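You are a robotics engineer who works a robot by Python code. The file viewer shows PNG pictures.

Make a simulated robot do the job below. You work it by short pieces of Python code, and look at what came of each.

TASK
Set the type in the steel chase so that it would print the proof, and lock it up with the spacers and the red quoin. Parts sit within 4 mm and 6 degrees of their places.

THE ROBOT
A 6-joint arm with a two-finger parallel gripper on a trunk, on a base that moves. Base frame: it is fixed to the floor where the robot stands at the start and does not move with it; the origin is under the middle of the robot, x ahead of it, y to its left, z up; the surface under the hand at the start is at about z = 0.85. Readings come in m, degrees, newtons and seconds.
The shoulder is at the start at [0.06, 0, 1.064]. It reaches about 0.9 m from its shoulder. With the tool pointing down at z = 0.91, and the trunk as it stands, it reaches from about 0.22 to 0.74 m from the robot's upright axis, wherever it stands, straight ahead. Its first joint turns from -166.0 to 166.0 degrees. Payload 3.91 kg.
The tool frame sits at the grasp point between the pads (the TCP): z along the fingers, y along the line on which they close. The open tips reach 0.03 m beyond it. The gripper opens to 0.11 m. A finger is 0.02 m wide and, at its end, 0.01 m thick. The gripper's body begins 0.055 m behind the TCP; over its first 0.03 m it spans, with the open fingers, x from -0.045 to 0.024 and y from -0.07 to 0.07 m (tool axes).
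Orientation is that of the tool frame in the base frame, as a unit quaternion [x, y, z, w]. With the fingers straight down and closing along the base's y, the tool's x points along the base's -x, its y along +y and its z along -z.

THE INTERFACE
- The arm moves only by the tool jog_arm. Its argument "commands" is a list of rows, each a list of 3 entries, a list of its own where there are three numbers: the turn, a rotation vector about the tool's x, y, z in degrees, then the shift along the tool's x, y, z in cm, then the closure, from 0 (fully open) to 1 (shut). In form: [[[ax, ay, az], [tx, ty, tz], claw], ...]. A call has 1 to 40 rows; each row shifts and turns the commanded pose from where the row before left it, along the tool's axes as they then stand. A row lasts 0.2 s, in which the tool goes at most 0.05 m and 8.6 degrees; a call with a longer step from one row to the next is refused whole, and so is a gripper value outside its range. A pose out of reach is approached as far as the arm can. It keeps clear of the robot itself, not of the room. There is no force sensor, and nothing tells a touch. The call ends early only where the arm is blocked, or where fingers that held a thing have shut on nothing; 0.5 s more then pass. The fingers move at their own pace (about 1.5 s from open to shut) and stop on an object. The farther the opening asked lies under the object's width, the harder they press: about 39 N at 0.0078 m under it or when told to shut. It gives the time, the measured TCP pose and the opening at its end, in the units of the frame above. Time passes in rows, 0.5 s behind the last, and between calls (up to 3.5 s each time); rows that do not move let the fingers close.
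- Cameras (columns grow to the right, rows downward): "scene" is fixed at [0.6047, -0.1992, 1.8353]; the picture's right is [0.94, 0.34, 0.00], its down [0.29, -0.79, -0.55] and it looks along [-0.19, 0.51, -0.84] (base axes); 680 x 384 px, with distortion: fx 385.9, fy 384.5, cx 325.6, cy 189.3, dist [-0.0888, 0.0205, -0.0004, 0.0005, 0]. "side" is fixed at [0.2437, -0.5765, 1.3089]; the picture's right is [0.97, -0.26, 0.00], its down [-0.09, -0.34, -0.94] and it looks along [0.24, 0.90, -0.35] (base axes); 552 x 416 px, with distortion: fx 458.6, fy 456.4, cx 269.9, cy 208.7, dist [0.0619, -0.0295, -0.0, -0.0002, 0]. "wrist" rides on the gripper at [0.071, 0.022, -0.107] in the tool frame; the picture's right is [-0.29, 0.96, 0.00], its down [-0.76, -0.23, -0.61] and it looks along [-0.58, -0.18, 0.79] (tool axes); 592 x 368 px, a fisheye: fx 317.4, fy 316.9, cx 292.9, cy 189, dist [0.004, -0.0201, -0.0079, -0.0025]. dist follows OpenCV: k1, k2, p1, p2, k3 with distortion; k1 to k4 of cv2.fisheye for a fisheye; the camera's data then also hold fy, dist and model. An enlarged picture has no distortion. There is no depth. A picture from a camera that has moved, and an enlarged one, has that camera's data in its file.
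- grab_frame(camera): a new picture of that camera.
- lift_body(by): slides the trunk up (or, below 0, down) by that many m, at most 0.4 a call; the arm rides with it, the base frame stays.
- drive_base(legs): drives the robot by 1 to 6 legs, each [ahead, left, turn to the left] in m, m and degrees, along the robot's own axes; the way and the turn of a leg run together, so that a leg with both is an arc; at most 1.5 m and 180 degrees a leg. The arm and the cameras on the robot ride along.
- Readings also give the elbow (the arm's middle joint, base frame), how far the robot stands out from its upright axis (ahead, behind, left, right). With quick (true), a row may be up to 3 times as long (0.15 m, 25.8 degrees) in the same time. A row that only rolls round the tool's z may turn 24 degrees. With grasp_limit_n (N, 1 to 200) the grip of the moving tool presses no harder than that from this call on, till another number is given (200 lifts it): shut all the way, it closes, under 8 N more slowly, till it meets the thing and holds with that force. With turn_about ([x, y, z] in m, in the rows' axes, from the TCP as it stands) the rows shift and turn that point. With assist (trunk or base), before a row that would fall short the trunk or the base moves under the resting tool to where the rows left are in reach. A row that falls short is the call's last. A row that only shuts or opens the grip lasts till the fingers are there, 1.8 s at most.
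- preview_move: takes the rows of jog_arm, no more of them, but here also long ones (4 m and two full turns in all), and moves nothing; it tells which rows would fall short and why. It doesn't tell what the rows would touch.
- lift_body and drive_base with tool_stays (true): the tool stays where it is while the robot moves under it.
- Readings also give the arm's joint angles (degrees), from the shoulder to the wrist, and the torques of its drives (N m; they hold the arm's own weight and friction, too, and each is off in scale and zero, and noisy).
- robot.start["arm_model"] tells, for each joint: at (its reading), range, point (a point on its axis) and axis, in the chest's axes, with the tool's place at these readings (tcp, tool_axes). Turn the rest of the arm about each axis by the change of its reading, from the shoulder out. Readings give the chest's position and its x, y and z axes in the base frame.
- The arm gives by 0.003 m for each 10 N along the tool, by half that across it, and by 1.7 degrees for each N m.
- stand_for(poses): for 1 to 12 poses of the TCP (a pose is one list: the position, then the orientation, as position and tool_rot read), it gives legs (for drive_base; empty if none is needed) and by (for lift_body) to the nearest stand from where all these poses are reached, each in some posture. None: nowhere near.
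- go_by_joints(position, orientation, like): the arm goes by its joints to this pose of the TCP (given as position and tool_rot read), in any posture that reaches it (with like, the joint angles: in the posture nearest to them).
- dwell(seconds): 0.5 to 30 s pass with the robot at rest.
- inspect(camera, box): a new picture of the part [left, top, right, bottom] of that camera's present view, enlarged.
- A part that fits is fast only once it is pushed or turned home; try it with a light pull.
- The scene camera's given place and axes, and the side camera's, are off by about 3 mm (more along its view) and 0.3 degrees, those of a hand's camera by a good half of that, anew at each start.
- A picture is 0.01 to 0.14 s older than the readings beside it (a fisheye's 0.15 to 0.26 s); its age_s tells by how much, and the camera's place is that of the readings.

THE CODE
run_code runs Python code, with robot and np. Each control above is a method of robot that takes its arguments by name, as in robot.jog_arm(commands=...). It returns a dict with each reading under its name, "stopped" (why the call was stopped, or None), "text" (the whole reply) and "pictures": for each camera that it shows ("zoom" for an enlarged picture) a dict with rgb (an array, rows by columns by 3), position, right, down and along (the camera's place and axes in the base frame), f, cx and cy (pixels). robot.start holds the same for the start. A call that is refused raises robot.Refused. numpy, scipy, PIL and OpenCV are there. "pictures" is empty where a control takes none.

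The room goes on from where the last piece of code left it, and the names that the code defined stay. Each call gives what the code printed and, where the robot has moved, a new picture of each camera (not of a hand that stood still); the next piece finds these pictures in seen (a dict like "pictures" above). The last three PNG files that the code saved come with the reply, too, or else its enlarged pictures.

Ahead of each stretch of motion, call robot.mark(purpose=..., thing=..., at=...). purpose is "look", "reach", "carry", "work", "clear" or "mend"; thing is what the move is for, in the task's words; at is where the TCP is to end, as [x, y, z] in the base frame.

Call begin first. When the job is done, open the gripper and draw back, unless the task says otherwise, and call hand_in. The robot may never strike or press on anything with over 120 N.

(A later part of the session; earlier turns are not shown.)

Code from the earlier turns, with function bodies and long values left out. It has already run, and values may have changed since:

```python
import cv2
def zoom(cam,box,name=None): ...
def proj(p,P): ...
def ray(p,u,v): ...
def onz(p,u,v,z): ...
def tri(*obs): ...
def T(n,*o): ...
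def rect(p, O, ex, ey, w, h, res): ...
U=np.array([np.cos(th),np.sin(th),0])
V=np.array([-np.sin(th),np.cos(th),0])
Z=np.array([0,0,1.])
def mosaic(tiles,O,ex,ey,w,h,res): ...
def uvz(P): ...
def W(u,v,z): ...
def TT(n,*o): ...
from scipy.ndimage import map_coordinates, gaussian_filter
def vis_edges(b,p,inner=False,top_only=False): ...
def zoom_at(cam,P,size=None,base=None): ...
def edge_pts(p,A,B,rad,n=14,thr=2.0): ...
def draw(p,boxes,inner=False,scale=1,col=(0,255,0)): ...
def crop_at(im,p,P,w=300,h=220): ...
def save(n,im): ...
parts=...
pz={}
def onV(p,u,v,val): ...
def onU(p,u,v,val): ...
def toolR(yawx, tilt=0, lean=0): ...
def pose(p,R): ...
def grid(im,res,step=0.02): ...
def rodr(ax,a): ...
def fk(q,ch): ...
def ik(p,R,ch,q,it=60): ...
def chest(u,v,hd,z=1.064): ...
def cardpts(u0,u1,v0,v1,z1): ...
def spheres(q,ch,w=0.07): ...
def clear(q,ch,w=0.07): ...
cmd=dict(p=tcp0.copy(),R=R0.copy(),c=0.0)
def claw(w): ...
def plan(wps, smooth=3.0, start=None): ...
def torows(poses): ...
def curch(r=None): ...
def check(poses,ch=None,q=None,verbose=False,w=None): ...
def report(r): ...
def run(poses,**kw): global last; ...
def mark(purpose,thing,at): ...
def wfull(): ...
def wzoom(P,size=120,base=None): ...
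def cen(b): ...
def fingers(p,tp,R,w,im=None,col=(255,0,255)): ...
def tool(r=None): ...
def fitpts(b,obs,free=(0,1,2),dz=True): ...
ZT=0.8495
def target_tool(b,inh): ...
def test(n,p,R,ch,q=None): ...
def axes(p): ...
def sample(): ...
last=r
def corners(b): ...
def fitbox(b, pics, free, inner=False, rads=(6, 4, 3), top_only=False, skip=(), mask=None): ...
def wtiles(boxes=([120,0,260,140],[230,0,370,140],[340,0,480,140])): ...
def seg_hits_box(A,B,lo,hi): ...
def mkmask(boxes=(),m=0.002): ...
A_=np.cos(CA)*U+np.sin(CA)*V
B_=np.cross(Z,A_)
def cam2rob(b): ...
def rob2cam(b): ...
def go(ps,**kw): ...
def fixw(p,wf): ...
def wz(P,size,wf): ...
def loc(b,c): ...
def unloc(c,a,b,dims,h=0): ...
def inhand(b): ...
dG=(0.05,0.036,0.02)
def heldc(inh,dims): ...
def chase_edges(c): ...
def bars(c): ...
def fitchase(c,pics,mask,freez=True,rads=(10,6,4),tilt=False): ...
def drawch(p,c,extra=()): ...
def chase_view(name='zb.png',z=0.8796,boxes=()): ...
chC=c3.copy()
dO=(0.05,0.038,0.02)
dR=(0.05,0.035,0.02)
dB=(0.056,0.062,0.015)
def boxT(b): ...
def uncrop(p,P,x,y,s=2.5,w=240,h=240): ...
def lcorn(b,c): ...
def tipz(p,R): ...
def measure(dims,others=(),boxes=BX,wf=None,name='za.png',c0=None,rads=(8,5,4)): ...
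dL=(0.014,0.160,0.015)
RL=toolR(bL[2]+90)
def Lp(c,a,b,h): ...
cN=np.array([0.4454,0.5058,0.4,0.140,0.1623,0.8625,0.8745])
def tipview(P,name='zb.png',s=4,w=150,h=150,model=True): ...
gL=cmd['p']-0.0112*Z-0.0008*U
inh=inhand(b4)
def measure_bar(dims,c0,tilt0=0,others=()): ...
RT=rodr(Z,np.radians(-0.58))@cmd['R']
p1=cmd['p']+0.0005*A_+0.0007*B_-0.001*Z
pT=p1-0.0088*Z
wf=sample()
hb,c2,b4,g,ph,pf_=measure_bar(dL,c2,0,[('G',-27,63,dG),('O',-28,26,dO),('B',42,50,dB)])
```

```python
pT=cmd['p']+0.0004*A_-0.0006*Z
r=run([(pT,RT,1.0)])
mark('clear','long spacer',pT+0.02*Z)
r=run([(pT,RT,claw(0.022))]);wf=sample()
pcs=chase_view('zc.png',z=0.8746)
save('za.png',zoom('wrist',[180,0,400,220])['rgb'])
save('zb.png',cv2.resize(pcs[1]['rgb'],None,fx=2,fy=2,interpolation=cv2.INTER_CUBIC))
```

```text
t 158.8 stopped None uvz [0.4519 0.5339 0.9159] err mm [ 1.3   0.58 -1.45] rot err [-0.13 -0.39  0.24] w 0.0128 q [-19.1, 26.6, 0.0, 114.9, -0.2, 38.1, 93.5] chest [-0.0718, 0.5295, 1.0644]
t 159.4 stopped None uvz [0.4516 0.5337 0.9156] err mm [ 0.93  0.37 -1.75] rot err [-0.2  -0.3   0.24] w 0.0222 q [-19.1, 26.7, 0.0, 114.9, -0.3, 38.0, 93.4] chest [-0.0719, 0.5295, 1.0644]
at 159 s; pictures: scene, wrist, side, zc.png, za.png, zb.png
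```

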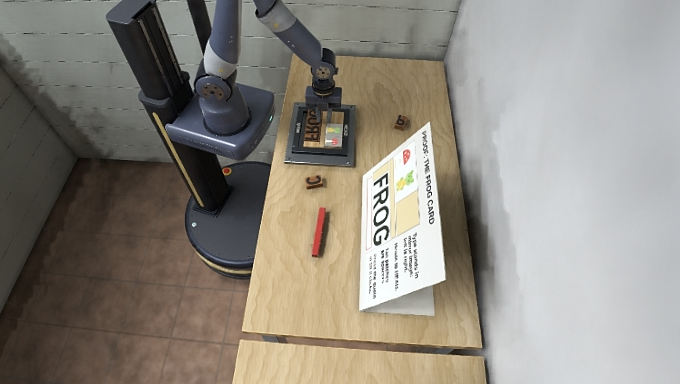

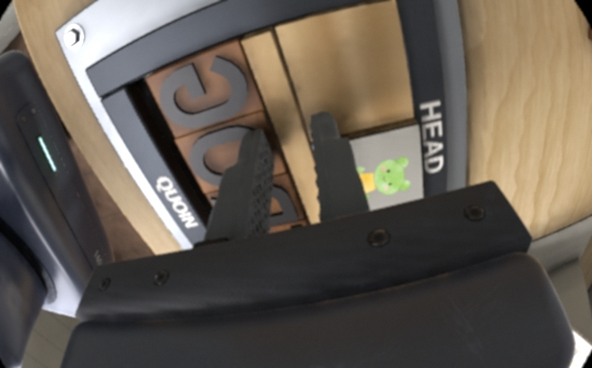

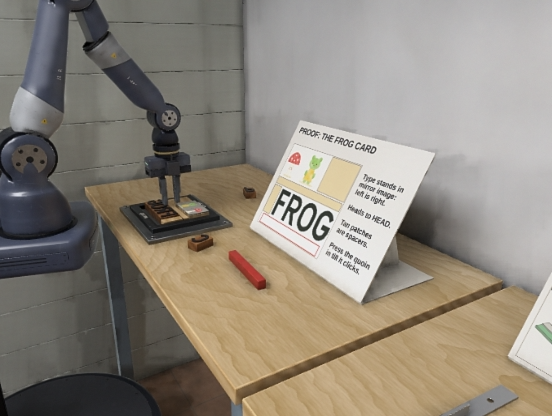

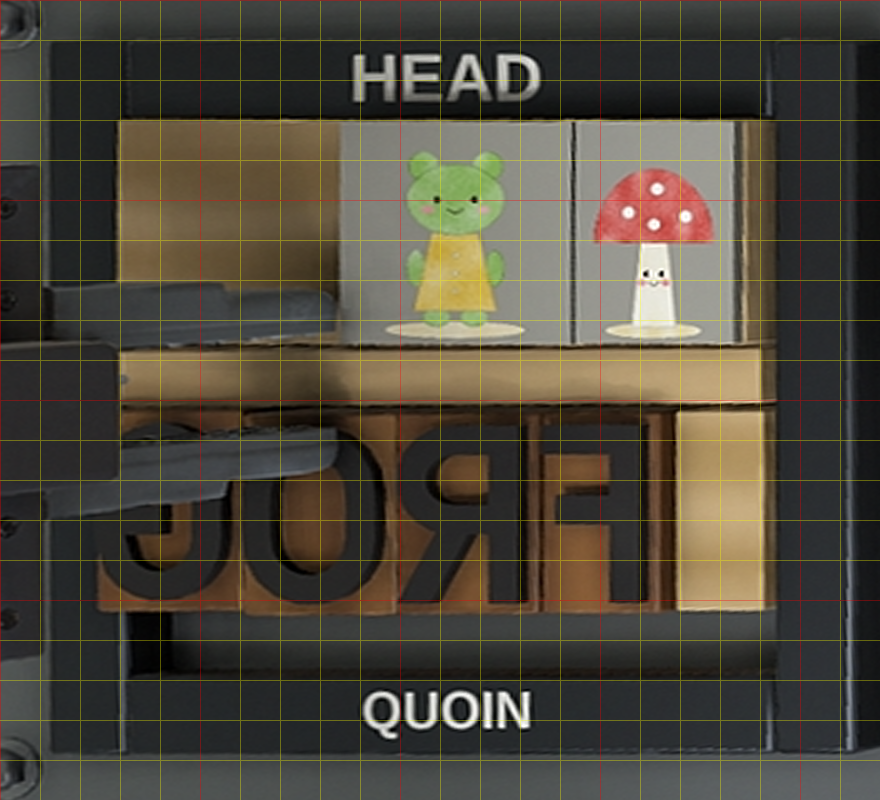

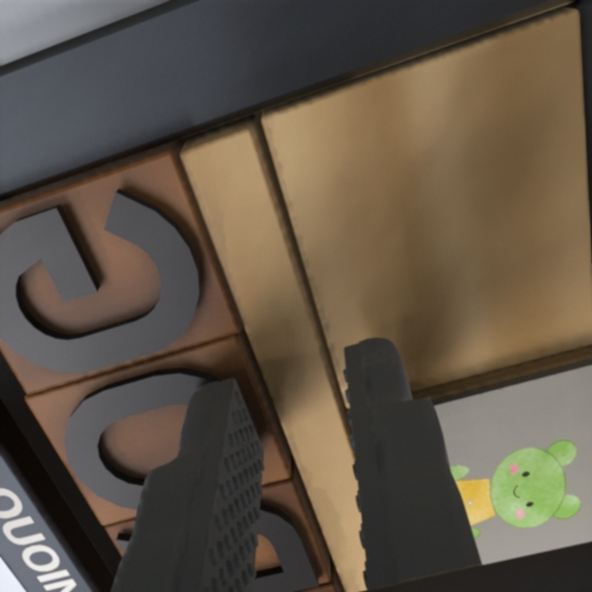

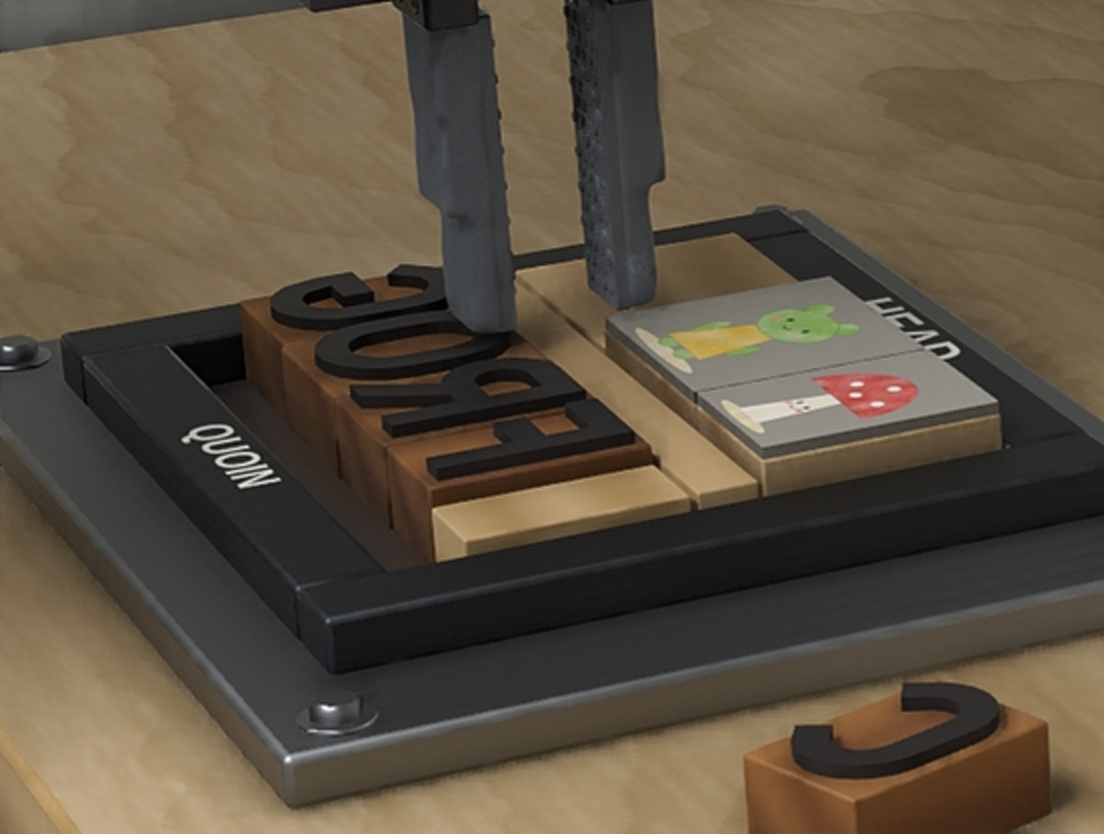

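```python
dQ=(0.018,0.152,0.020);bQ=np.array([0.4703,0.1338,-3.8,0.018,0.152,ZT+0.001,ZT+0.021])
RQ=toolR(bQ[2]+90);gQ=W(bQ[0],bQ[1],bQ[5]+0.014+0.03)+0.012*RQ[:,0]
ps=plan([(cmd['p']+0.018*Z,RT,None,0.014),(gQ+0.038*Z+0.06*V,RQ,claw(0.036),0.044),(gQ+0.016*Z,RQ,None,0.022)])
mark('reach','red quoin',gQ)
r=go(ps);wf=sample()
ph=fixw(zoom('wrist',[170,0,420,250]),wf)
b3,e=fitbox(bQ,[ph],[0,1,2],rads=(14,8,4,3),mask=mkmask());print(b3,e)
save('za.png',draw(ph,[b3]))
g0=parts['quoin'].copy();g0[3:7]=[0.018,0.152,0.8473,0.8673]
g0,e=fitbox(g0,pz['quoin'],[0,1,2],rads=(3,2));print(g0)
save('zb.png',cv2.resize(np.hstack([crop_at(draw(p,[g0]),p,cen(g0),280,320) for p in pz['quoin']]),None,fx=2.5,fy=2.5,interpolation=cv2.INTER_CUBIC))
pf_=[zoom_at(c,cen(bQ)+0.01*Z) for c in ('scene','side')]
o=W(*(g0[[0,1,5]]-b3[[0,1,5]]))
save('zc.png',np.hstack([fingers(p,cmd['p']+o,cmd['R'],last['gripper_width'],draw(p,[g0]))[:385] for p in pf_]))
```

```text
15 rows; ik err 0.0 qmin [-19.  24.   0.  79.   0.  39.  47.] qmax [ 32.  47.   0. 115.   0.  54.  94.] dq 7.0 {'card': (0.08, 'fing', 13), 'card2': (0.468, 'box', 14), 'wall': (0.371, 'body', 10), 'table': (0.087, 'body', 14)}
t 163.4 stopped None uvz [0.4726 0.1447 0.9105] err mm [ 1.55 -1.12 -0.  ] rot err [-0.12 -0.23  0.23] w 0.0359 q [31.5, 46.8, 0.0, 78.6, 0.0, 54.2, 46.5] chest [-0.0725, 0.5281, 1.0641]
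[ 0.4706  0.1335 -3.9863  0.018   0.152   0.8505  0.8705] 0.12
[ 0.4715  0.1367 -3.9539  0.018   0.152   0.8473  0.8673]
at 163 s; pictures: scene, wrist, side, za.png, zb.png, zc.png
```

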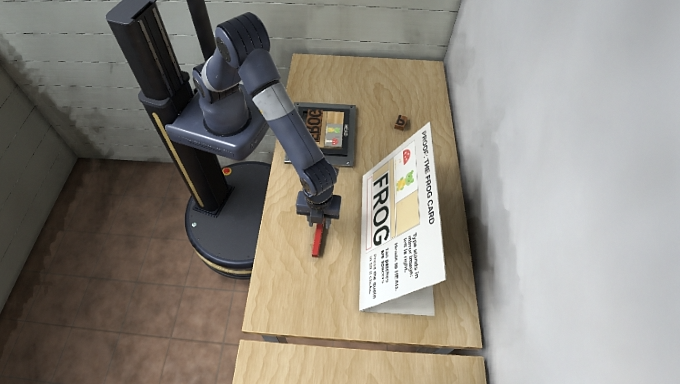

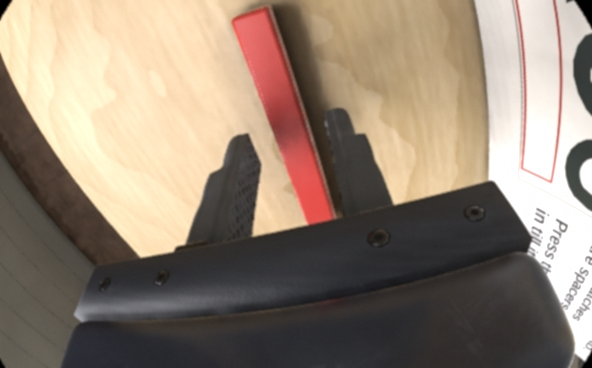

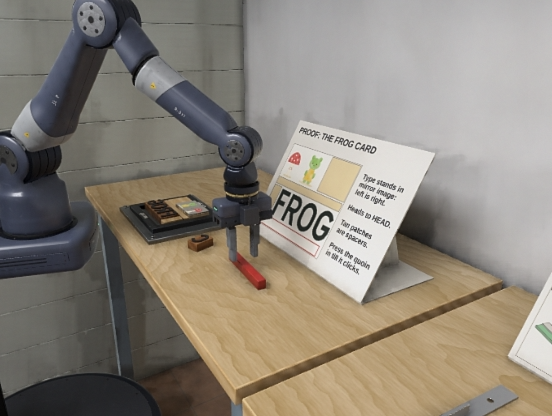

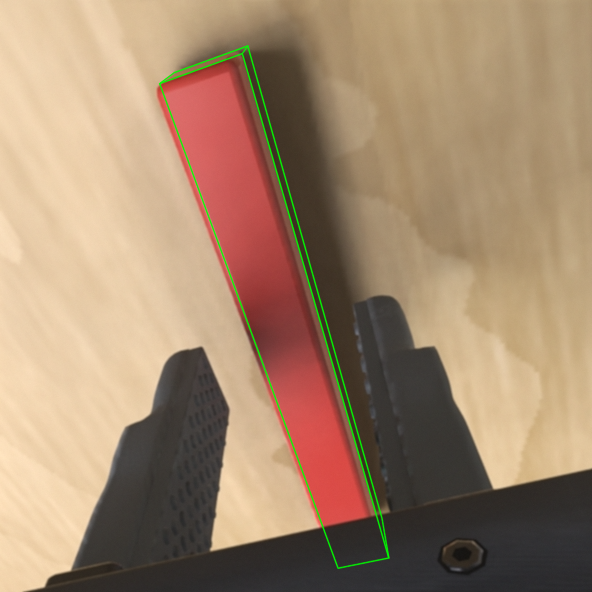

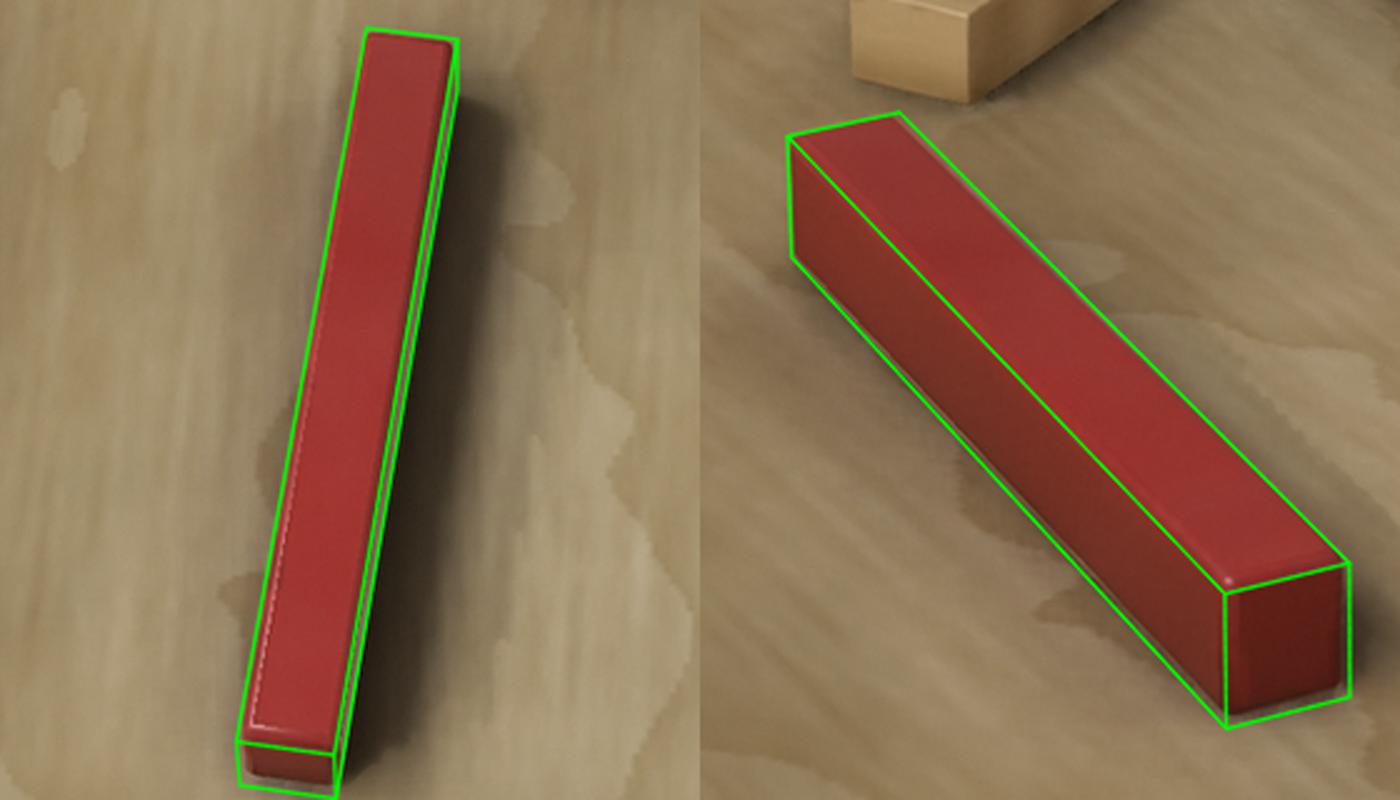

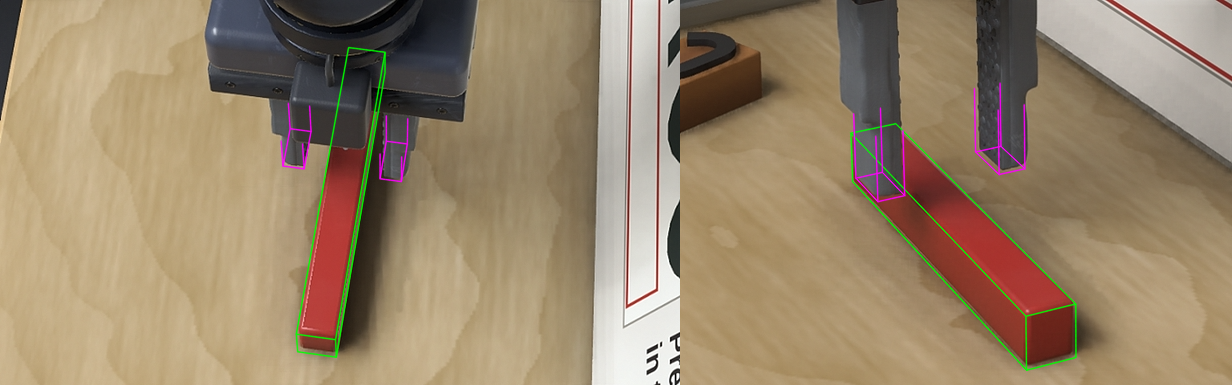

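```python
dQ=(0.018,0.150,0.020);b3[4]=0.150
RQ=toolR(86.1);gQ=cmd['p']-0.0162*Z-0.0006*U
r=go(plan([(gQ,RQ,None,0.011)],smooth=1.5)+[(gQ,RQ,1.0)],grasp_limit_n=25);wf=sample()
ph=fixw(zoom('wrist',[180,0,380,200]),wf)
def redpic(p):
    q={k:v for k,v in p.items() if k!='_g'};a=p['rgb'].astype(float)
    m=np.clip(((a[...,0]-a[...,1])/(a[...,0]+a[...,1]+1)-0.8*(a[...,1]-a[...,2])/(a[...,2]+a[...,1]+1))*600,0,140)
    q['_g']=gaussian_filter(np.repeat(m[...,None],3,2),(1,1,0));return q
b3,e=fitbox(b3,[ph],[0,1,2],rads=(12,8,4,3),mask=mkmask(),top_only=True);print(b3,e)
inh=inhand(b3);print(inh)
pf_=[zoom_at(c,cen(bQ)+0.01*Z) for c in ('scene','side')]
save('za.png',draw(ph,[b3]))
save('zb.png',cv2.resize(np.hstack([crop_at(p['rgb'],p,cmd['p']+o-0.03*Z,150,150) for p in pf_]),None,fx=4,fy=4,interpolation=cv2.INTER_CUBIC))
```

```text
4 rows; ik err 0.0 qmin [31. 47.  0. 79. -0. 52. 47.] qmax [31. 48.  0. 79. -0. 54. 47.] dq 1.0 {'card': (0.074, 'fing', 2), 'card2': (0.464, 'box', 2), 'wall': (0.371, 'body', 0), 'table': (0.071, 'body', 2)}
t 165.4 stopped None uvz [0.4705 0.146  0.8951] err mm [0.03 0.19 0.8 ] rot err [-0.12 -0.23 -0.15] w 0.0172 q [31.6, 48.4, 0.0, 79.1, 0.2, 52.1, 46.9] chest [-0.0727, 0.5281, 1.0642]
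[ 0.4699  0.1332 -3.5264  0.018   0.15    0.8505  0.8705] 0.22
(array([-0.0126,  0.0003,  0.0438]), array([[ 0.0065,  1.    ,  0.    ],
       [ 1.    , -0.0065,  0.    ],
       [ 0.    ,  0.    , -1.    ]]))
at 165 s; pictures: scene, wrist, side, za.png, zb.png
```

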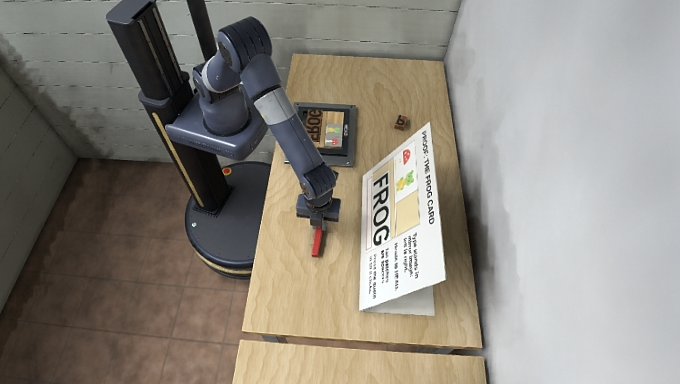

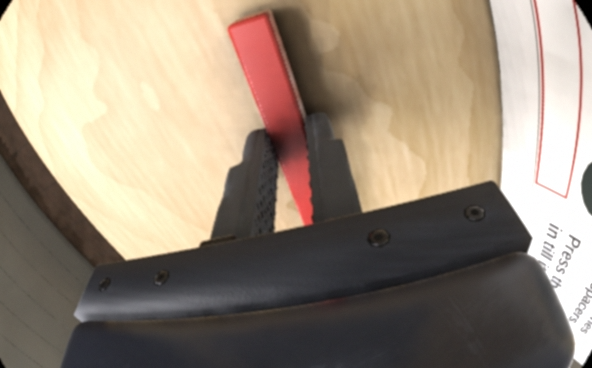

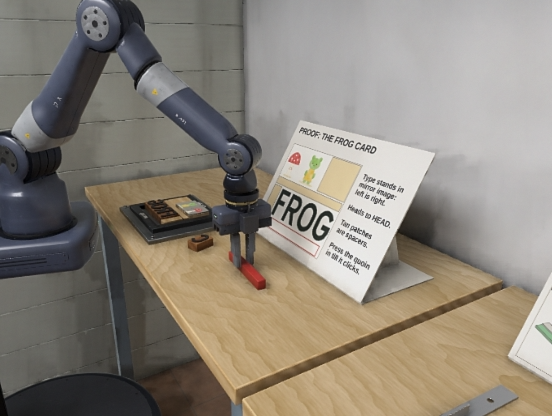

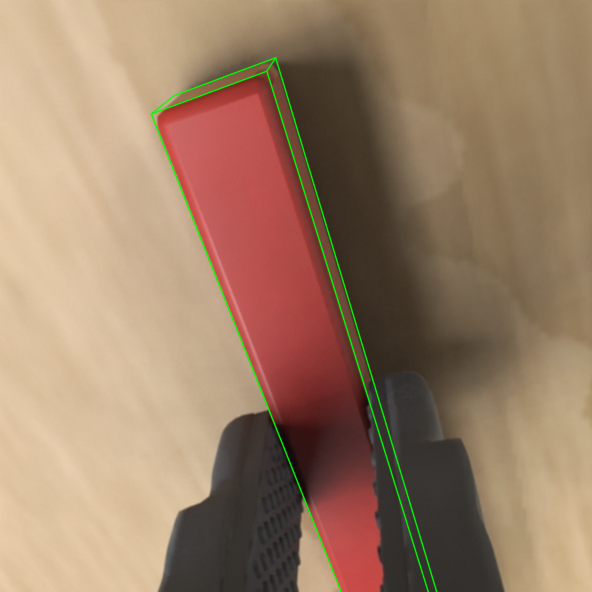

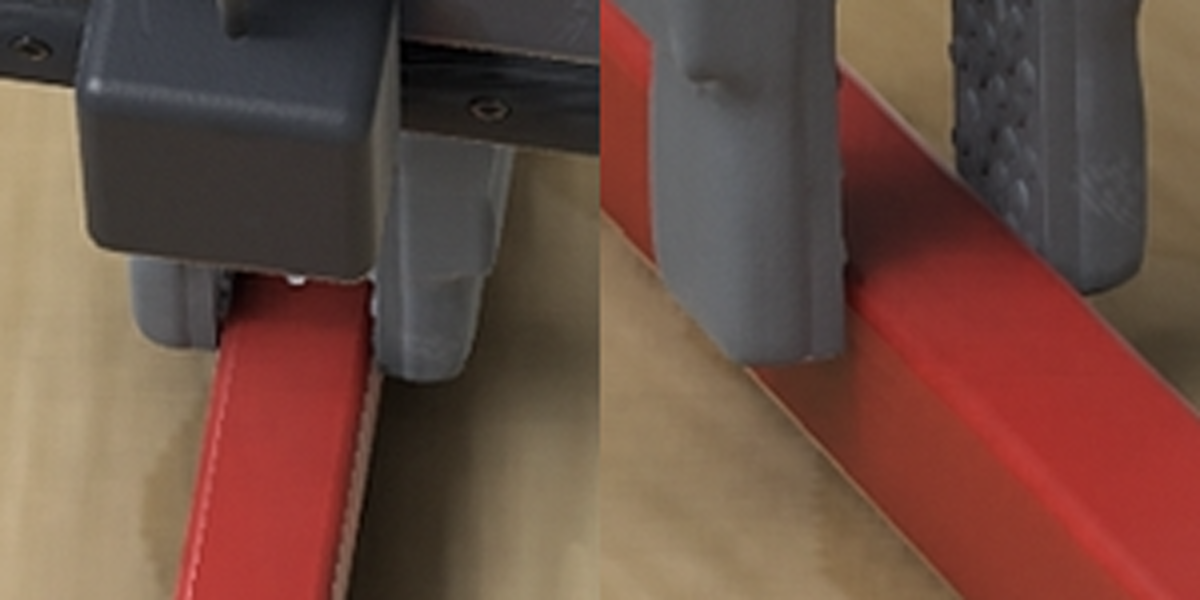

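```python
inh=(np.array([-0.013,-0.0004,0.0436]),np.array([[0,1.,0],[1,0,0],[0,0,-1]]))
cN=np.array([0.4446,0.5058,0.05,0.140,0.1623,0.8630,0.8750])
pT,RT=target_tool(unloc(cN,-66.5,0,dQ,15),inh)
mark('carry','red quoin',pT-0.005*Z+0.006*A_)
r=go(plan([(gQ+0.052*Z+0.005*V,RQ,None,0.018),(pT+0.026*Z-0.012*V,RT,None,0.038),(pT,RT,None,0.012)]));wf=sample();print(last['joint torques'])
def measure_q(c0,tilt0=0):
    hb,c2,tl=measure(dQ,[('O',-26.5,26,dO),('R',-26.5,-10.5,dR)],wf=wf,boxes=([160,0,340,180],[170,100,350,280],[280,0,460,180],[410,10,590,190]),c0=c0,rads=(10,6,4),name='za.png')
    pf_=[zoom_at(c,cen(hb)) for c in ('scene','side')]
    l=loc(hb,c2);g,e=fitbox(np.r_[unloc(chC,l[0],l[1],dQ,l[3]),tilt0,0],pf_,[0,1,2,7,'z'],rads=(5,3,2),mask=mkmask());print('cams',loc(g,chC),g[7:],e);print(lcorn(g,chC)[4:])
    save('zb.png',cv2.resize(np.hstack([crop_at(draw(p,[g]),p,cen(g),280,320) for p in pf_]),None,fx=2.5,fy=2.5,interpolation=cv2.INTER_CUBIC))
    return hb,c2,g,pf_
hb,c2,g,pf_=measure_q(cN)
```

```text
18 rows; ik err 0.0 qmin [-17.  14.   0.  79.  -0.  35.  47.] qmax [ 31.  48.   0. 127.  -0.  57.  92.] dq 7.0 {'card': (0.074, 'fing', 0), 'card2': (0.465, 'box', 0), 'wall': (0.372, 'body', 0), 'table': (0.073, 'body', 0)}
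t 169.9 stopped None uvz [0.379  0.519  0.9196] err mm [ 0.49  0.26 -2.  ] rot err [-0.25 -0.05  0.23] w 0.0172 q [-16.9, 18.1, 0.0, 127.6, -0.3, 34.2, 91.4] chest [-0.0723, 0.5295, 1.0629]
[-0.23, -11.68, 1.2, -3.62, -0.01, 0.05, -0.06]
chase [ 0.4449  0.5045 -0.1166  0.14    0.1623  0.8653  0.8773] {(0, 2, 3): (1, -2.1), (0, 3, 0): (69, 0.1), (0, 6, 7): (2, 0.8), (0, 0, 1): (13, -0.2), (0, 4, 5): (23, 1.6), (1, 0, 1): (46, 0.1), (1, 3, 0): (43, 0.0)}
held [-66.82   1.08   0.17  12.66]
O [-26.48  25.77   0.41   0.  ] 0.38
R [-26.    -9.87   0.17   0.  ] 0.25
cams [-68.29   2.32   0.4   13.18] [0.3925 0.    ] 0.52
[[-59.8  77.4  13.7]
 [-58.8 -72.6  12.7]
 [-76.8 -72.7  12.7]
 [-77.8  77.3  13.7]]
at 170 s; pictures: scene, wrist, side, za.png, zb.png
```

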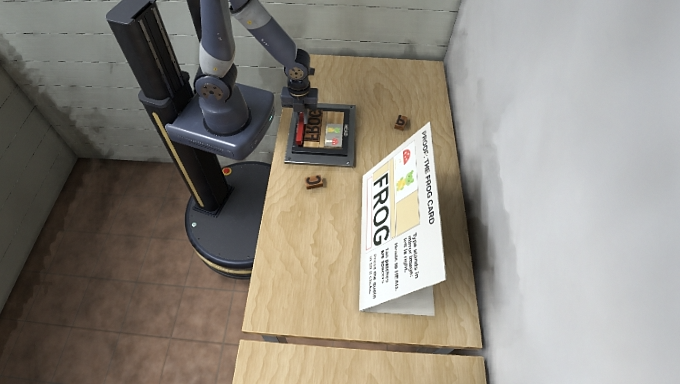

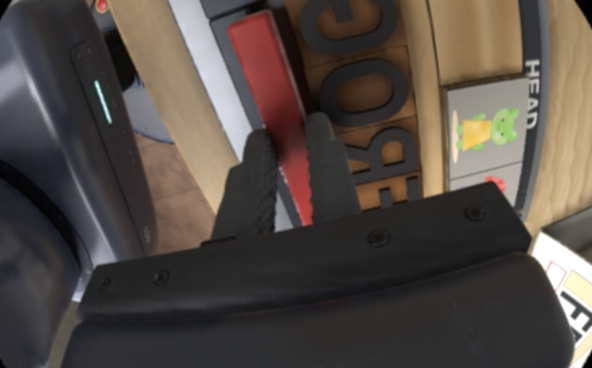

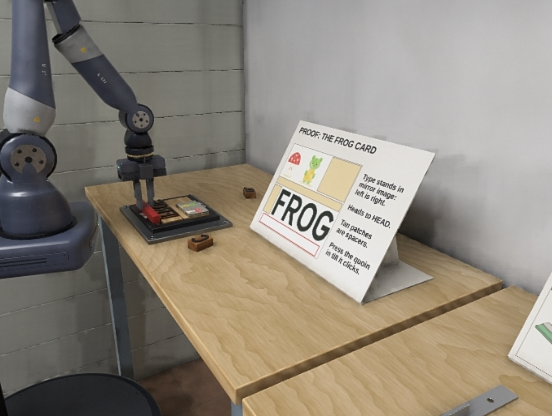

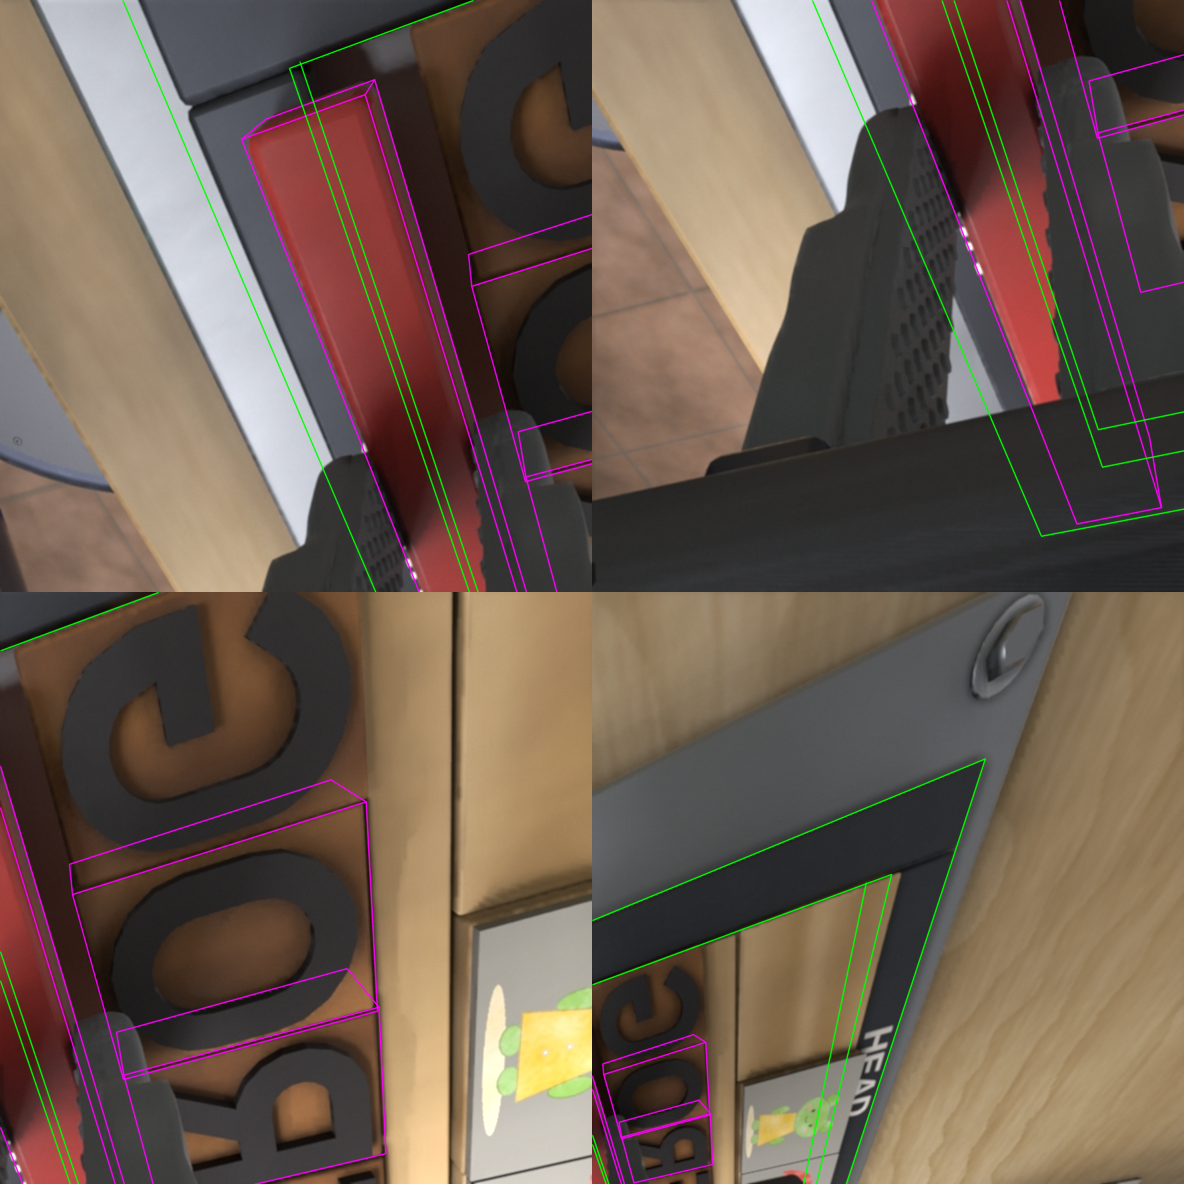

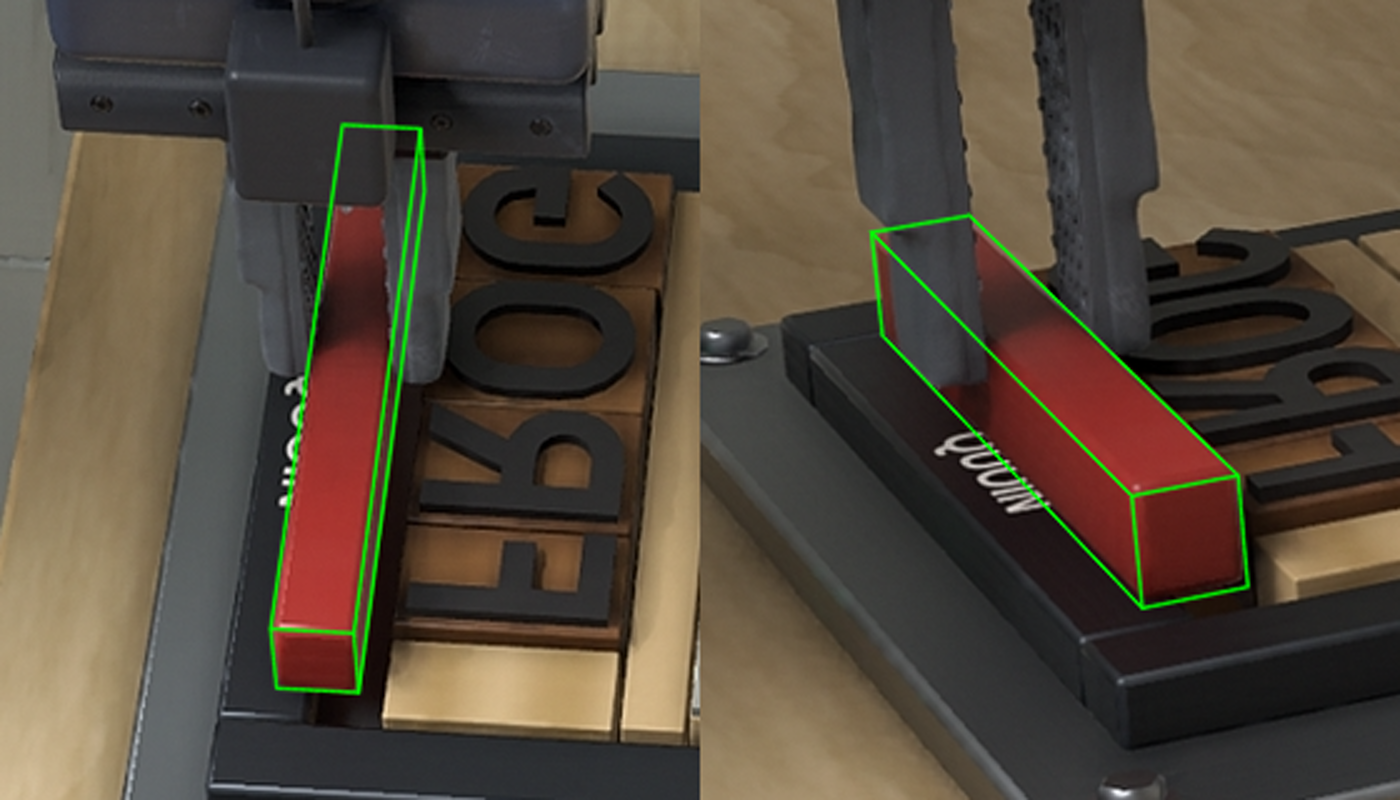

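```python
RT=rodr(Z,np.radians(-0.25))@cmd['R'];p1=cmd['p']+0.004*A_-0.0015*B_;pT=p1+0.0056*A_
mark('work','red quoin',pT)
r=run(plan([(p1,RT,None,0.004),(pT,RT,None,0.0025)],smooth=1));wf=sample();print(last['joint torques'])
cQ=np.array([0.4463,0.5048,0.0,0.140,0.1623,0.8642,0.8762])
hb,c2,g,pf_=measure_q(cQ)
pcs=chase_view('zc.png',z=0.8746)
```

```text
t 171.2 stopped None uvz [0.3881 0.5185 0.9194] err mm [-0.01  1.25 -2.2 ] rot err [-0.23  0.11  0.39] w 0.0172 q [-16.4, 19.2, 0.0, 125.9, -0.3, 35.0, 91.2] chest [-0.0724, 0.5294, 1.0629]
[-1.01, -11.86, 0.81, -4.74, -0.05, -0.43, 0.08]
chase [0.4477 0.5053 0.2151 0.14   0.1623 0.8639 0.8759] {(0, 2, 3): (2, 1.8), (0, 3, 0): (62, -0.3), (0, 6, 7): (2, 2.0), (1, 2, 3): (29, -0.2), (0, 0, 1): (10, -1.0), (0, 4, 5): (21, -0.2), (1, 0, 1): (41, -0.1), (1, 3, 0): (40, 0.5)}
held [-60.08  -0.79  -0.42  14.15]
O [-25.64  25.56  -0.9    0.  ] 0.53
R [-26.71 -11.02  -0.4    0.  ] 0.27
cams [-59.6    0.03  -0.15  13.34] [0.5436 0.    ] 0.55
[[-50.4  75.   14.1]
 [-50.8 -75.   12.6]
 [-68.8 -74.9  12.6]
 [-68.4  75.   14.1]]
at 171 s; pictures: scene, wrist, side, za.png, zb.png, zc.png
```

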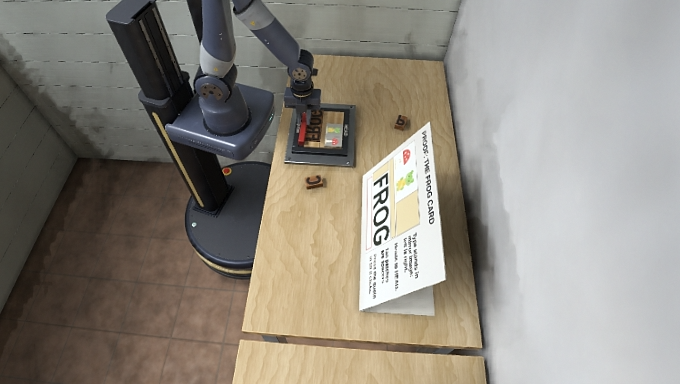

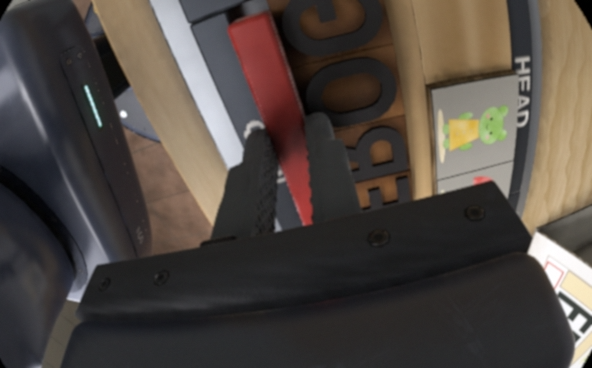

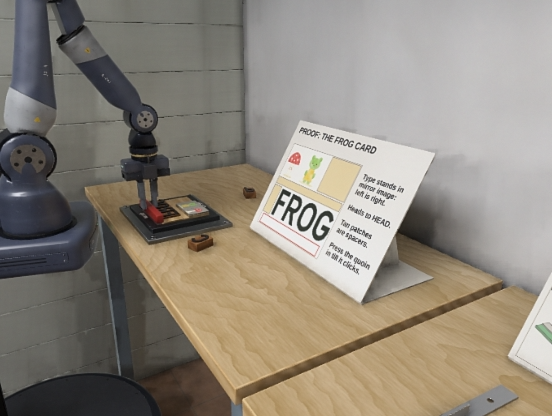

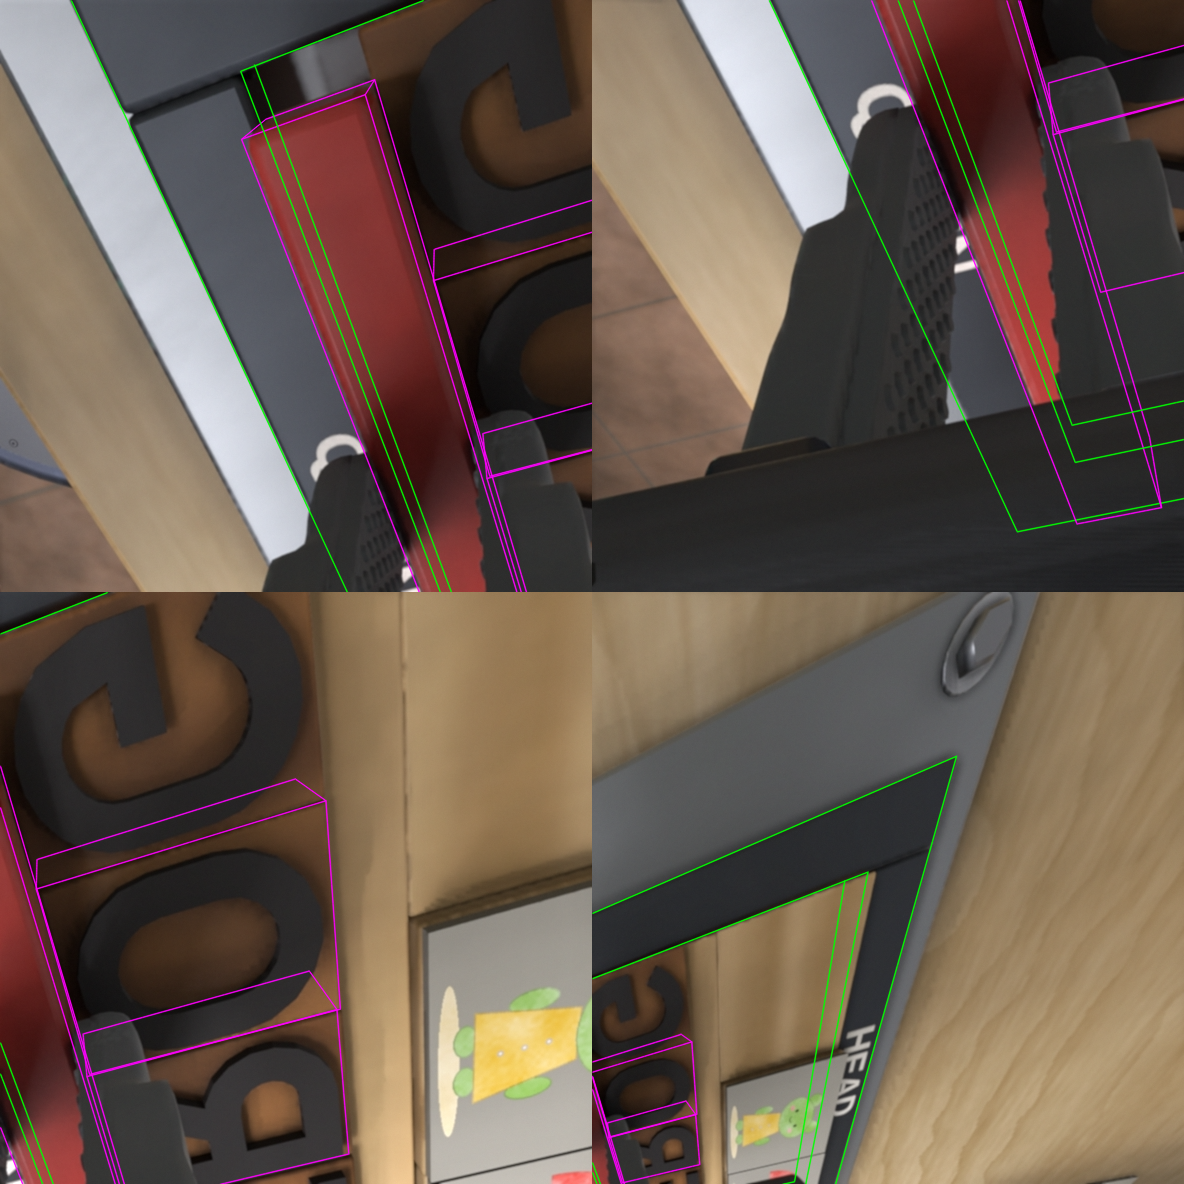

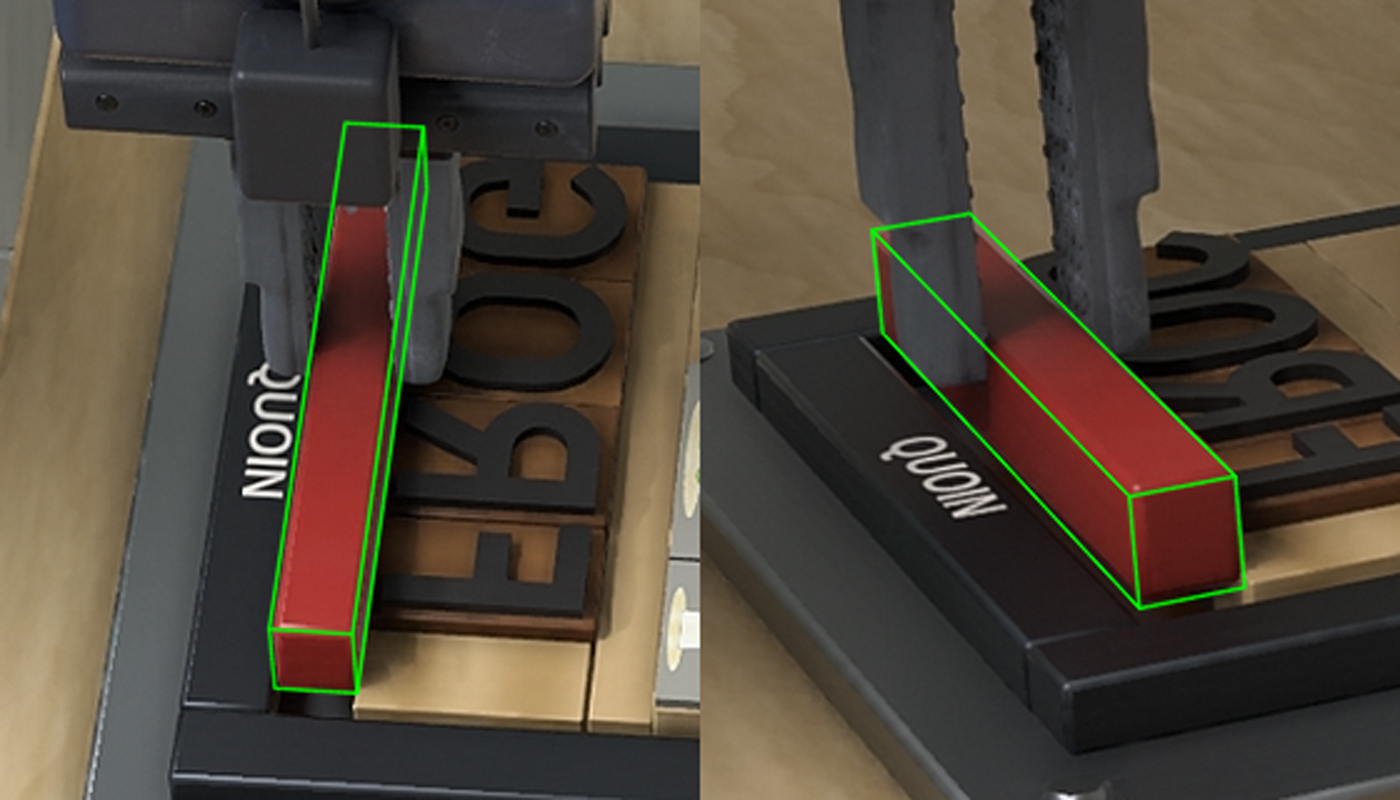

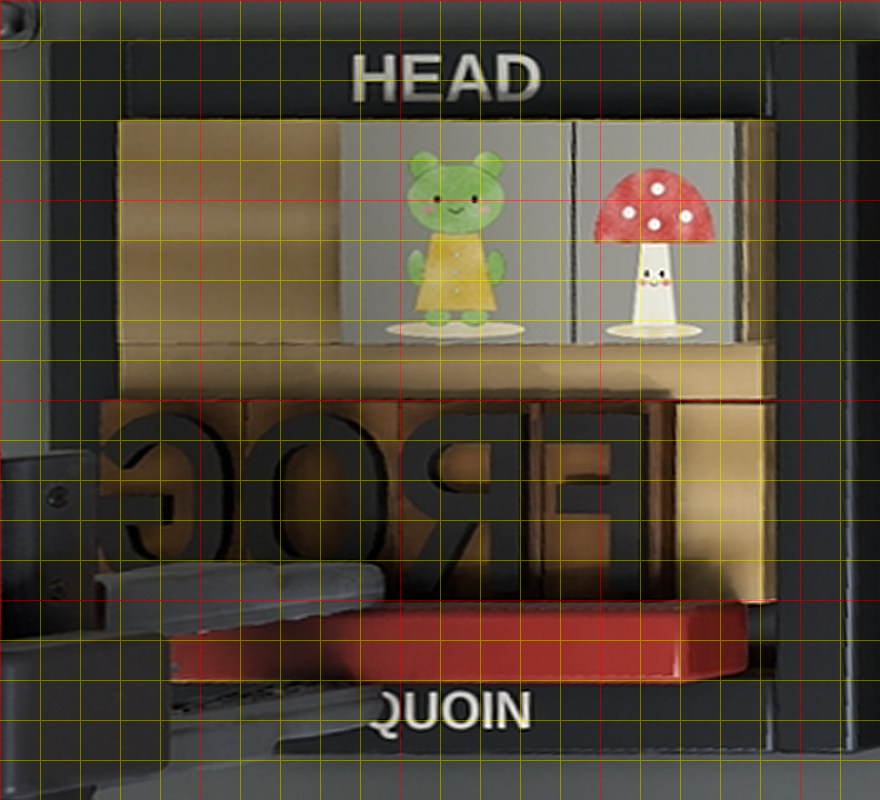

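```python
pT=cmd['p']-0.0012*A_-0.0028*Z
mark('carry','red quoin',pT)
r=run(plan([(pT,RT,None,0.003)],smooth=1));wf=sample();print(last['joint torques'])
hb,c2,g,pf_=measure_q(c2)
l=loc(g,chC)
if l[3]<11.6 and abs(g[7])<1.2 and last['joint torques'][1]<-10:
    mark('clear','red quoin',pT)
    r=run([(pT,RT,claw(0.026))]);wf=sample()
    pf_=[zoom_at(c,cen(hb)) for c in ('scene','side')]
    save('zb.png',cv2.resize(np.hstack([crop_at(p['rgb'],p,cen(g),280,320) for p in pf_]),None,fx=2.5,fy=2.5,interpolation=cv2.INTER_CUBIC))
    save('za.png',zoom('wrist',[180,0,400,220])['rgb'])
pcs=chase_view('zc.png')
```

```text
t 172.0 stopped None uvz [0.3882 0.518  0.9174] err mm [ 1.35  0.69 -1.4 ] rot err [-0.16  0.02  0.39] w 0.0172 q [-16.3, 19.6, 0.0, 126.1, -0.1, 34.2, 90.9] chest [-0.0724, 0.5295, 1.0629]
[0.26, -11.95, 0.85, -4.12, 0.06, -0.33, 0.01]
chase [0.4462 0.5051 0.0484 0.14   0.1623 0.8622 0.8742] {(0, 2, 3): (2, 1.7), (0, 3, 0): (62, -0.6), (0, 6, 7): (2, 0.2), (1, 2, 3): (29, -0.1), (0, 0, 1): (10, -0.7), (0, 4, 5): (24, -0.1), (1, 0, 1): (40, -0.1), (1, 3, 0): (40, 0.6)}
held [-59.78  -0.72  -0.25  12.96]
O [-25.41  25.37  -0.47   0.  ] 0.37
R [-26.32 -11.36  -0.33   0.  ] 0.62
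cams [-59.61   0.92  -0.11  10.76] [0.6575 0.    ] 0.53
[[-50.5  75.9  11.6]
 [-50.8 -74.1   9.9]
 [-68.8 -74.1   9.9]
 [-68.5  75.9  11.6]]
t 172.6 stopped None uvz [0.3886 0.5184 0.9171] err mm [ 1.67  1.12 -1.7 ] rot err [-0.07 -0.48  0.14] w 0.0267 q [-16.4, 19.5, 0.0, 126.4, -0.1, 33.6, 91.0] chest [-0.0722, 0.5295, 1.0629]
at 173 s; pictures: scene, wrist, side, zb.png, za.png, zc.png
```

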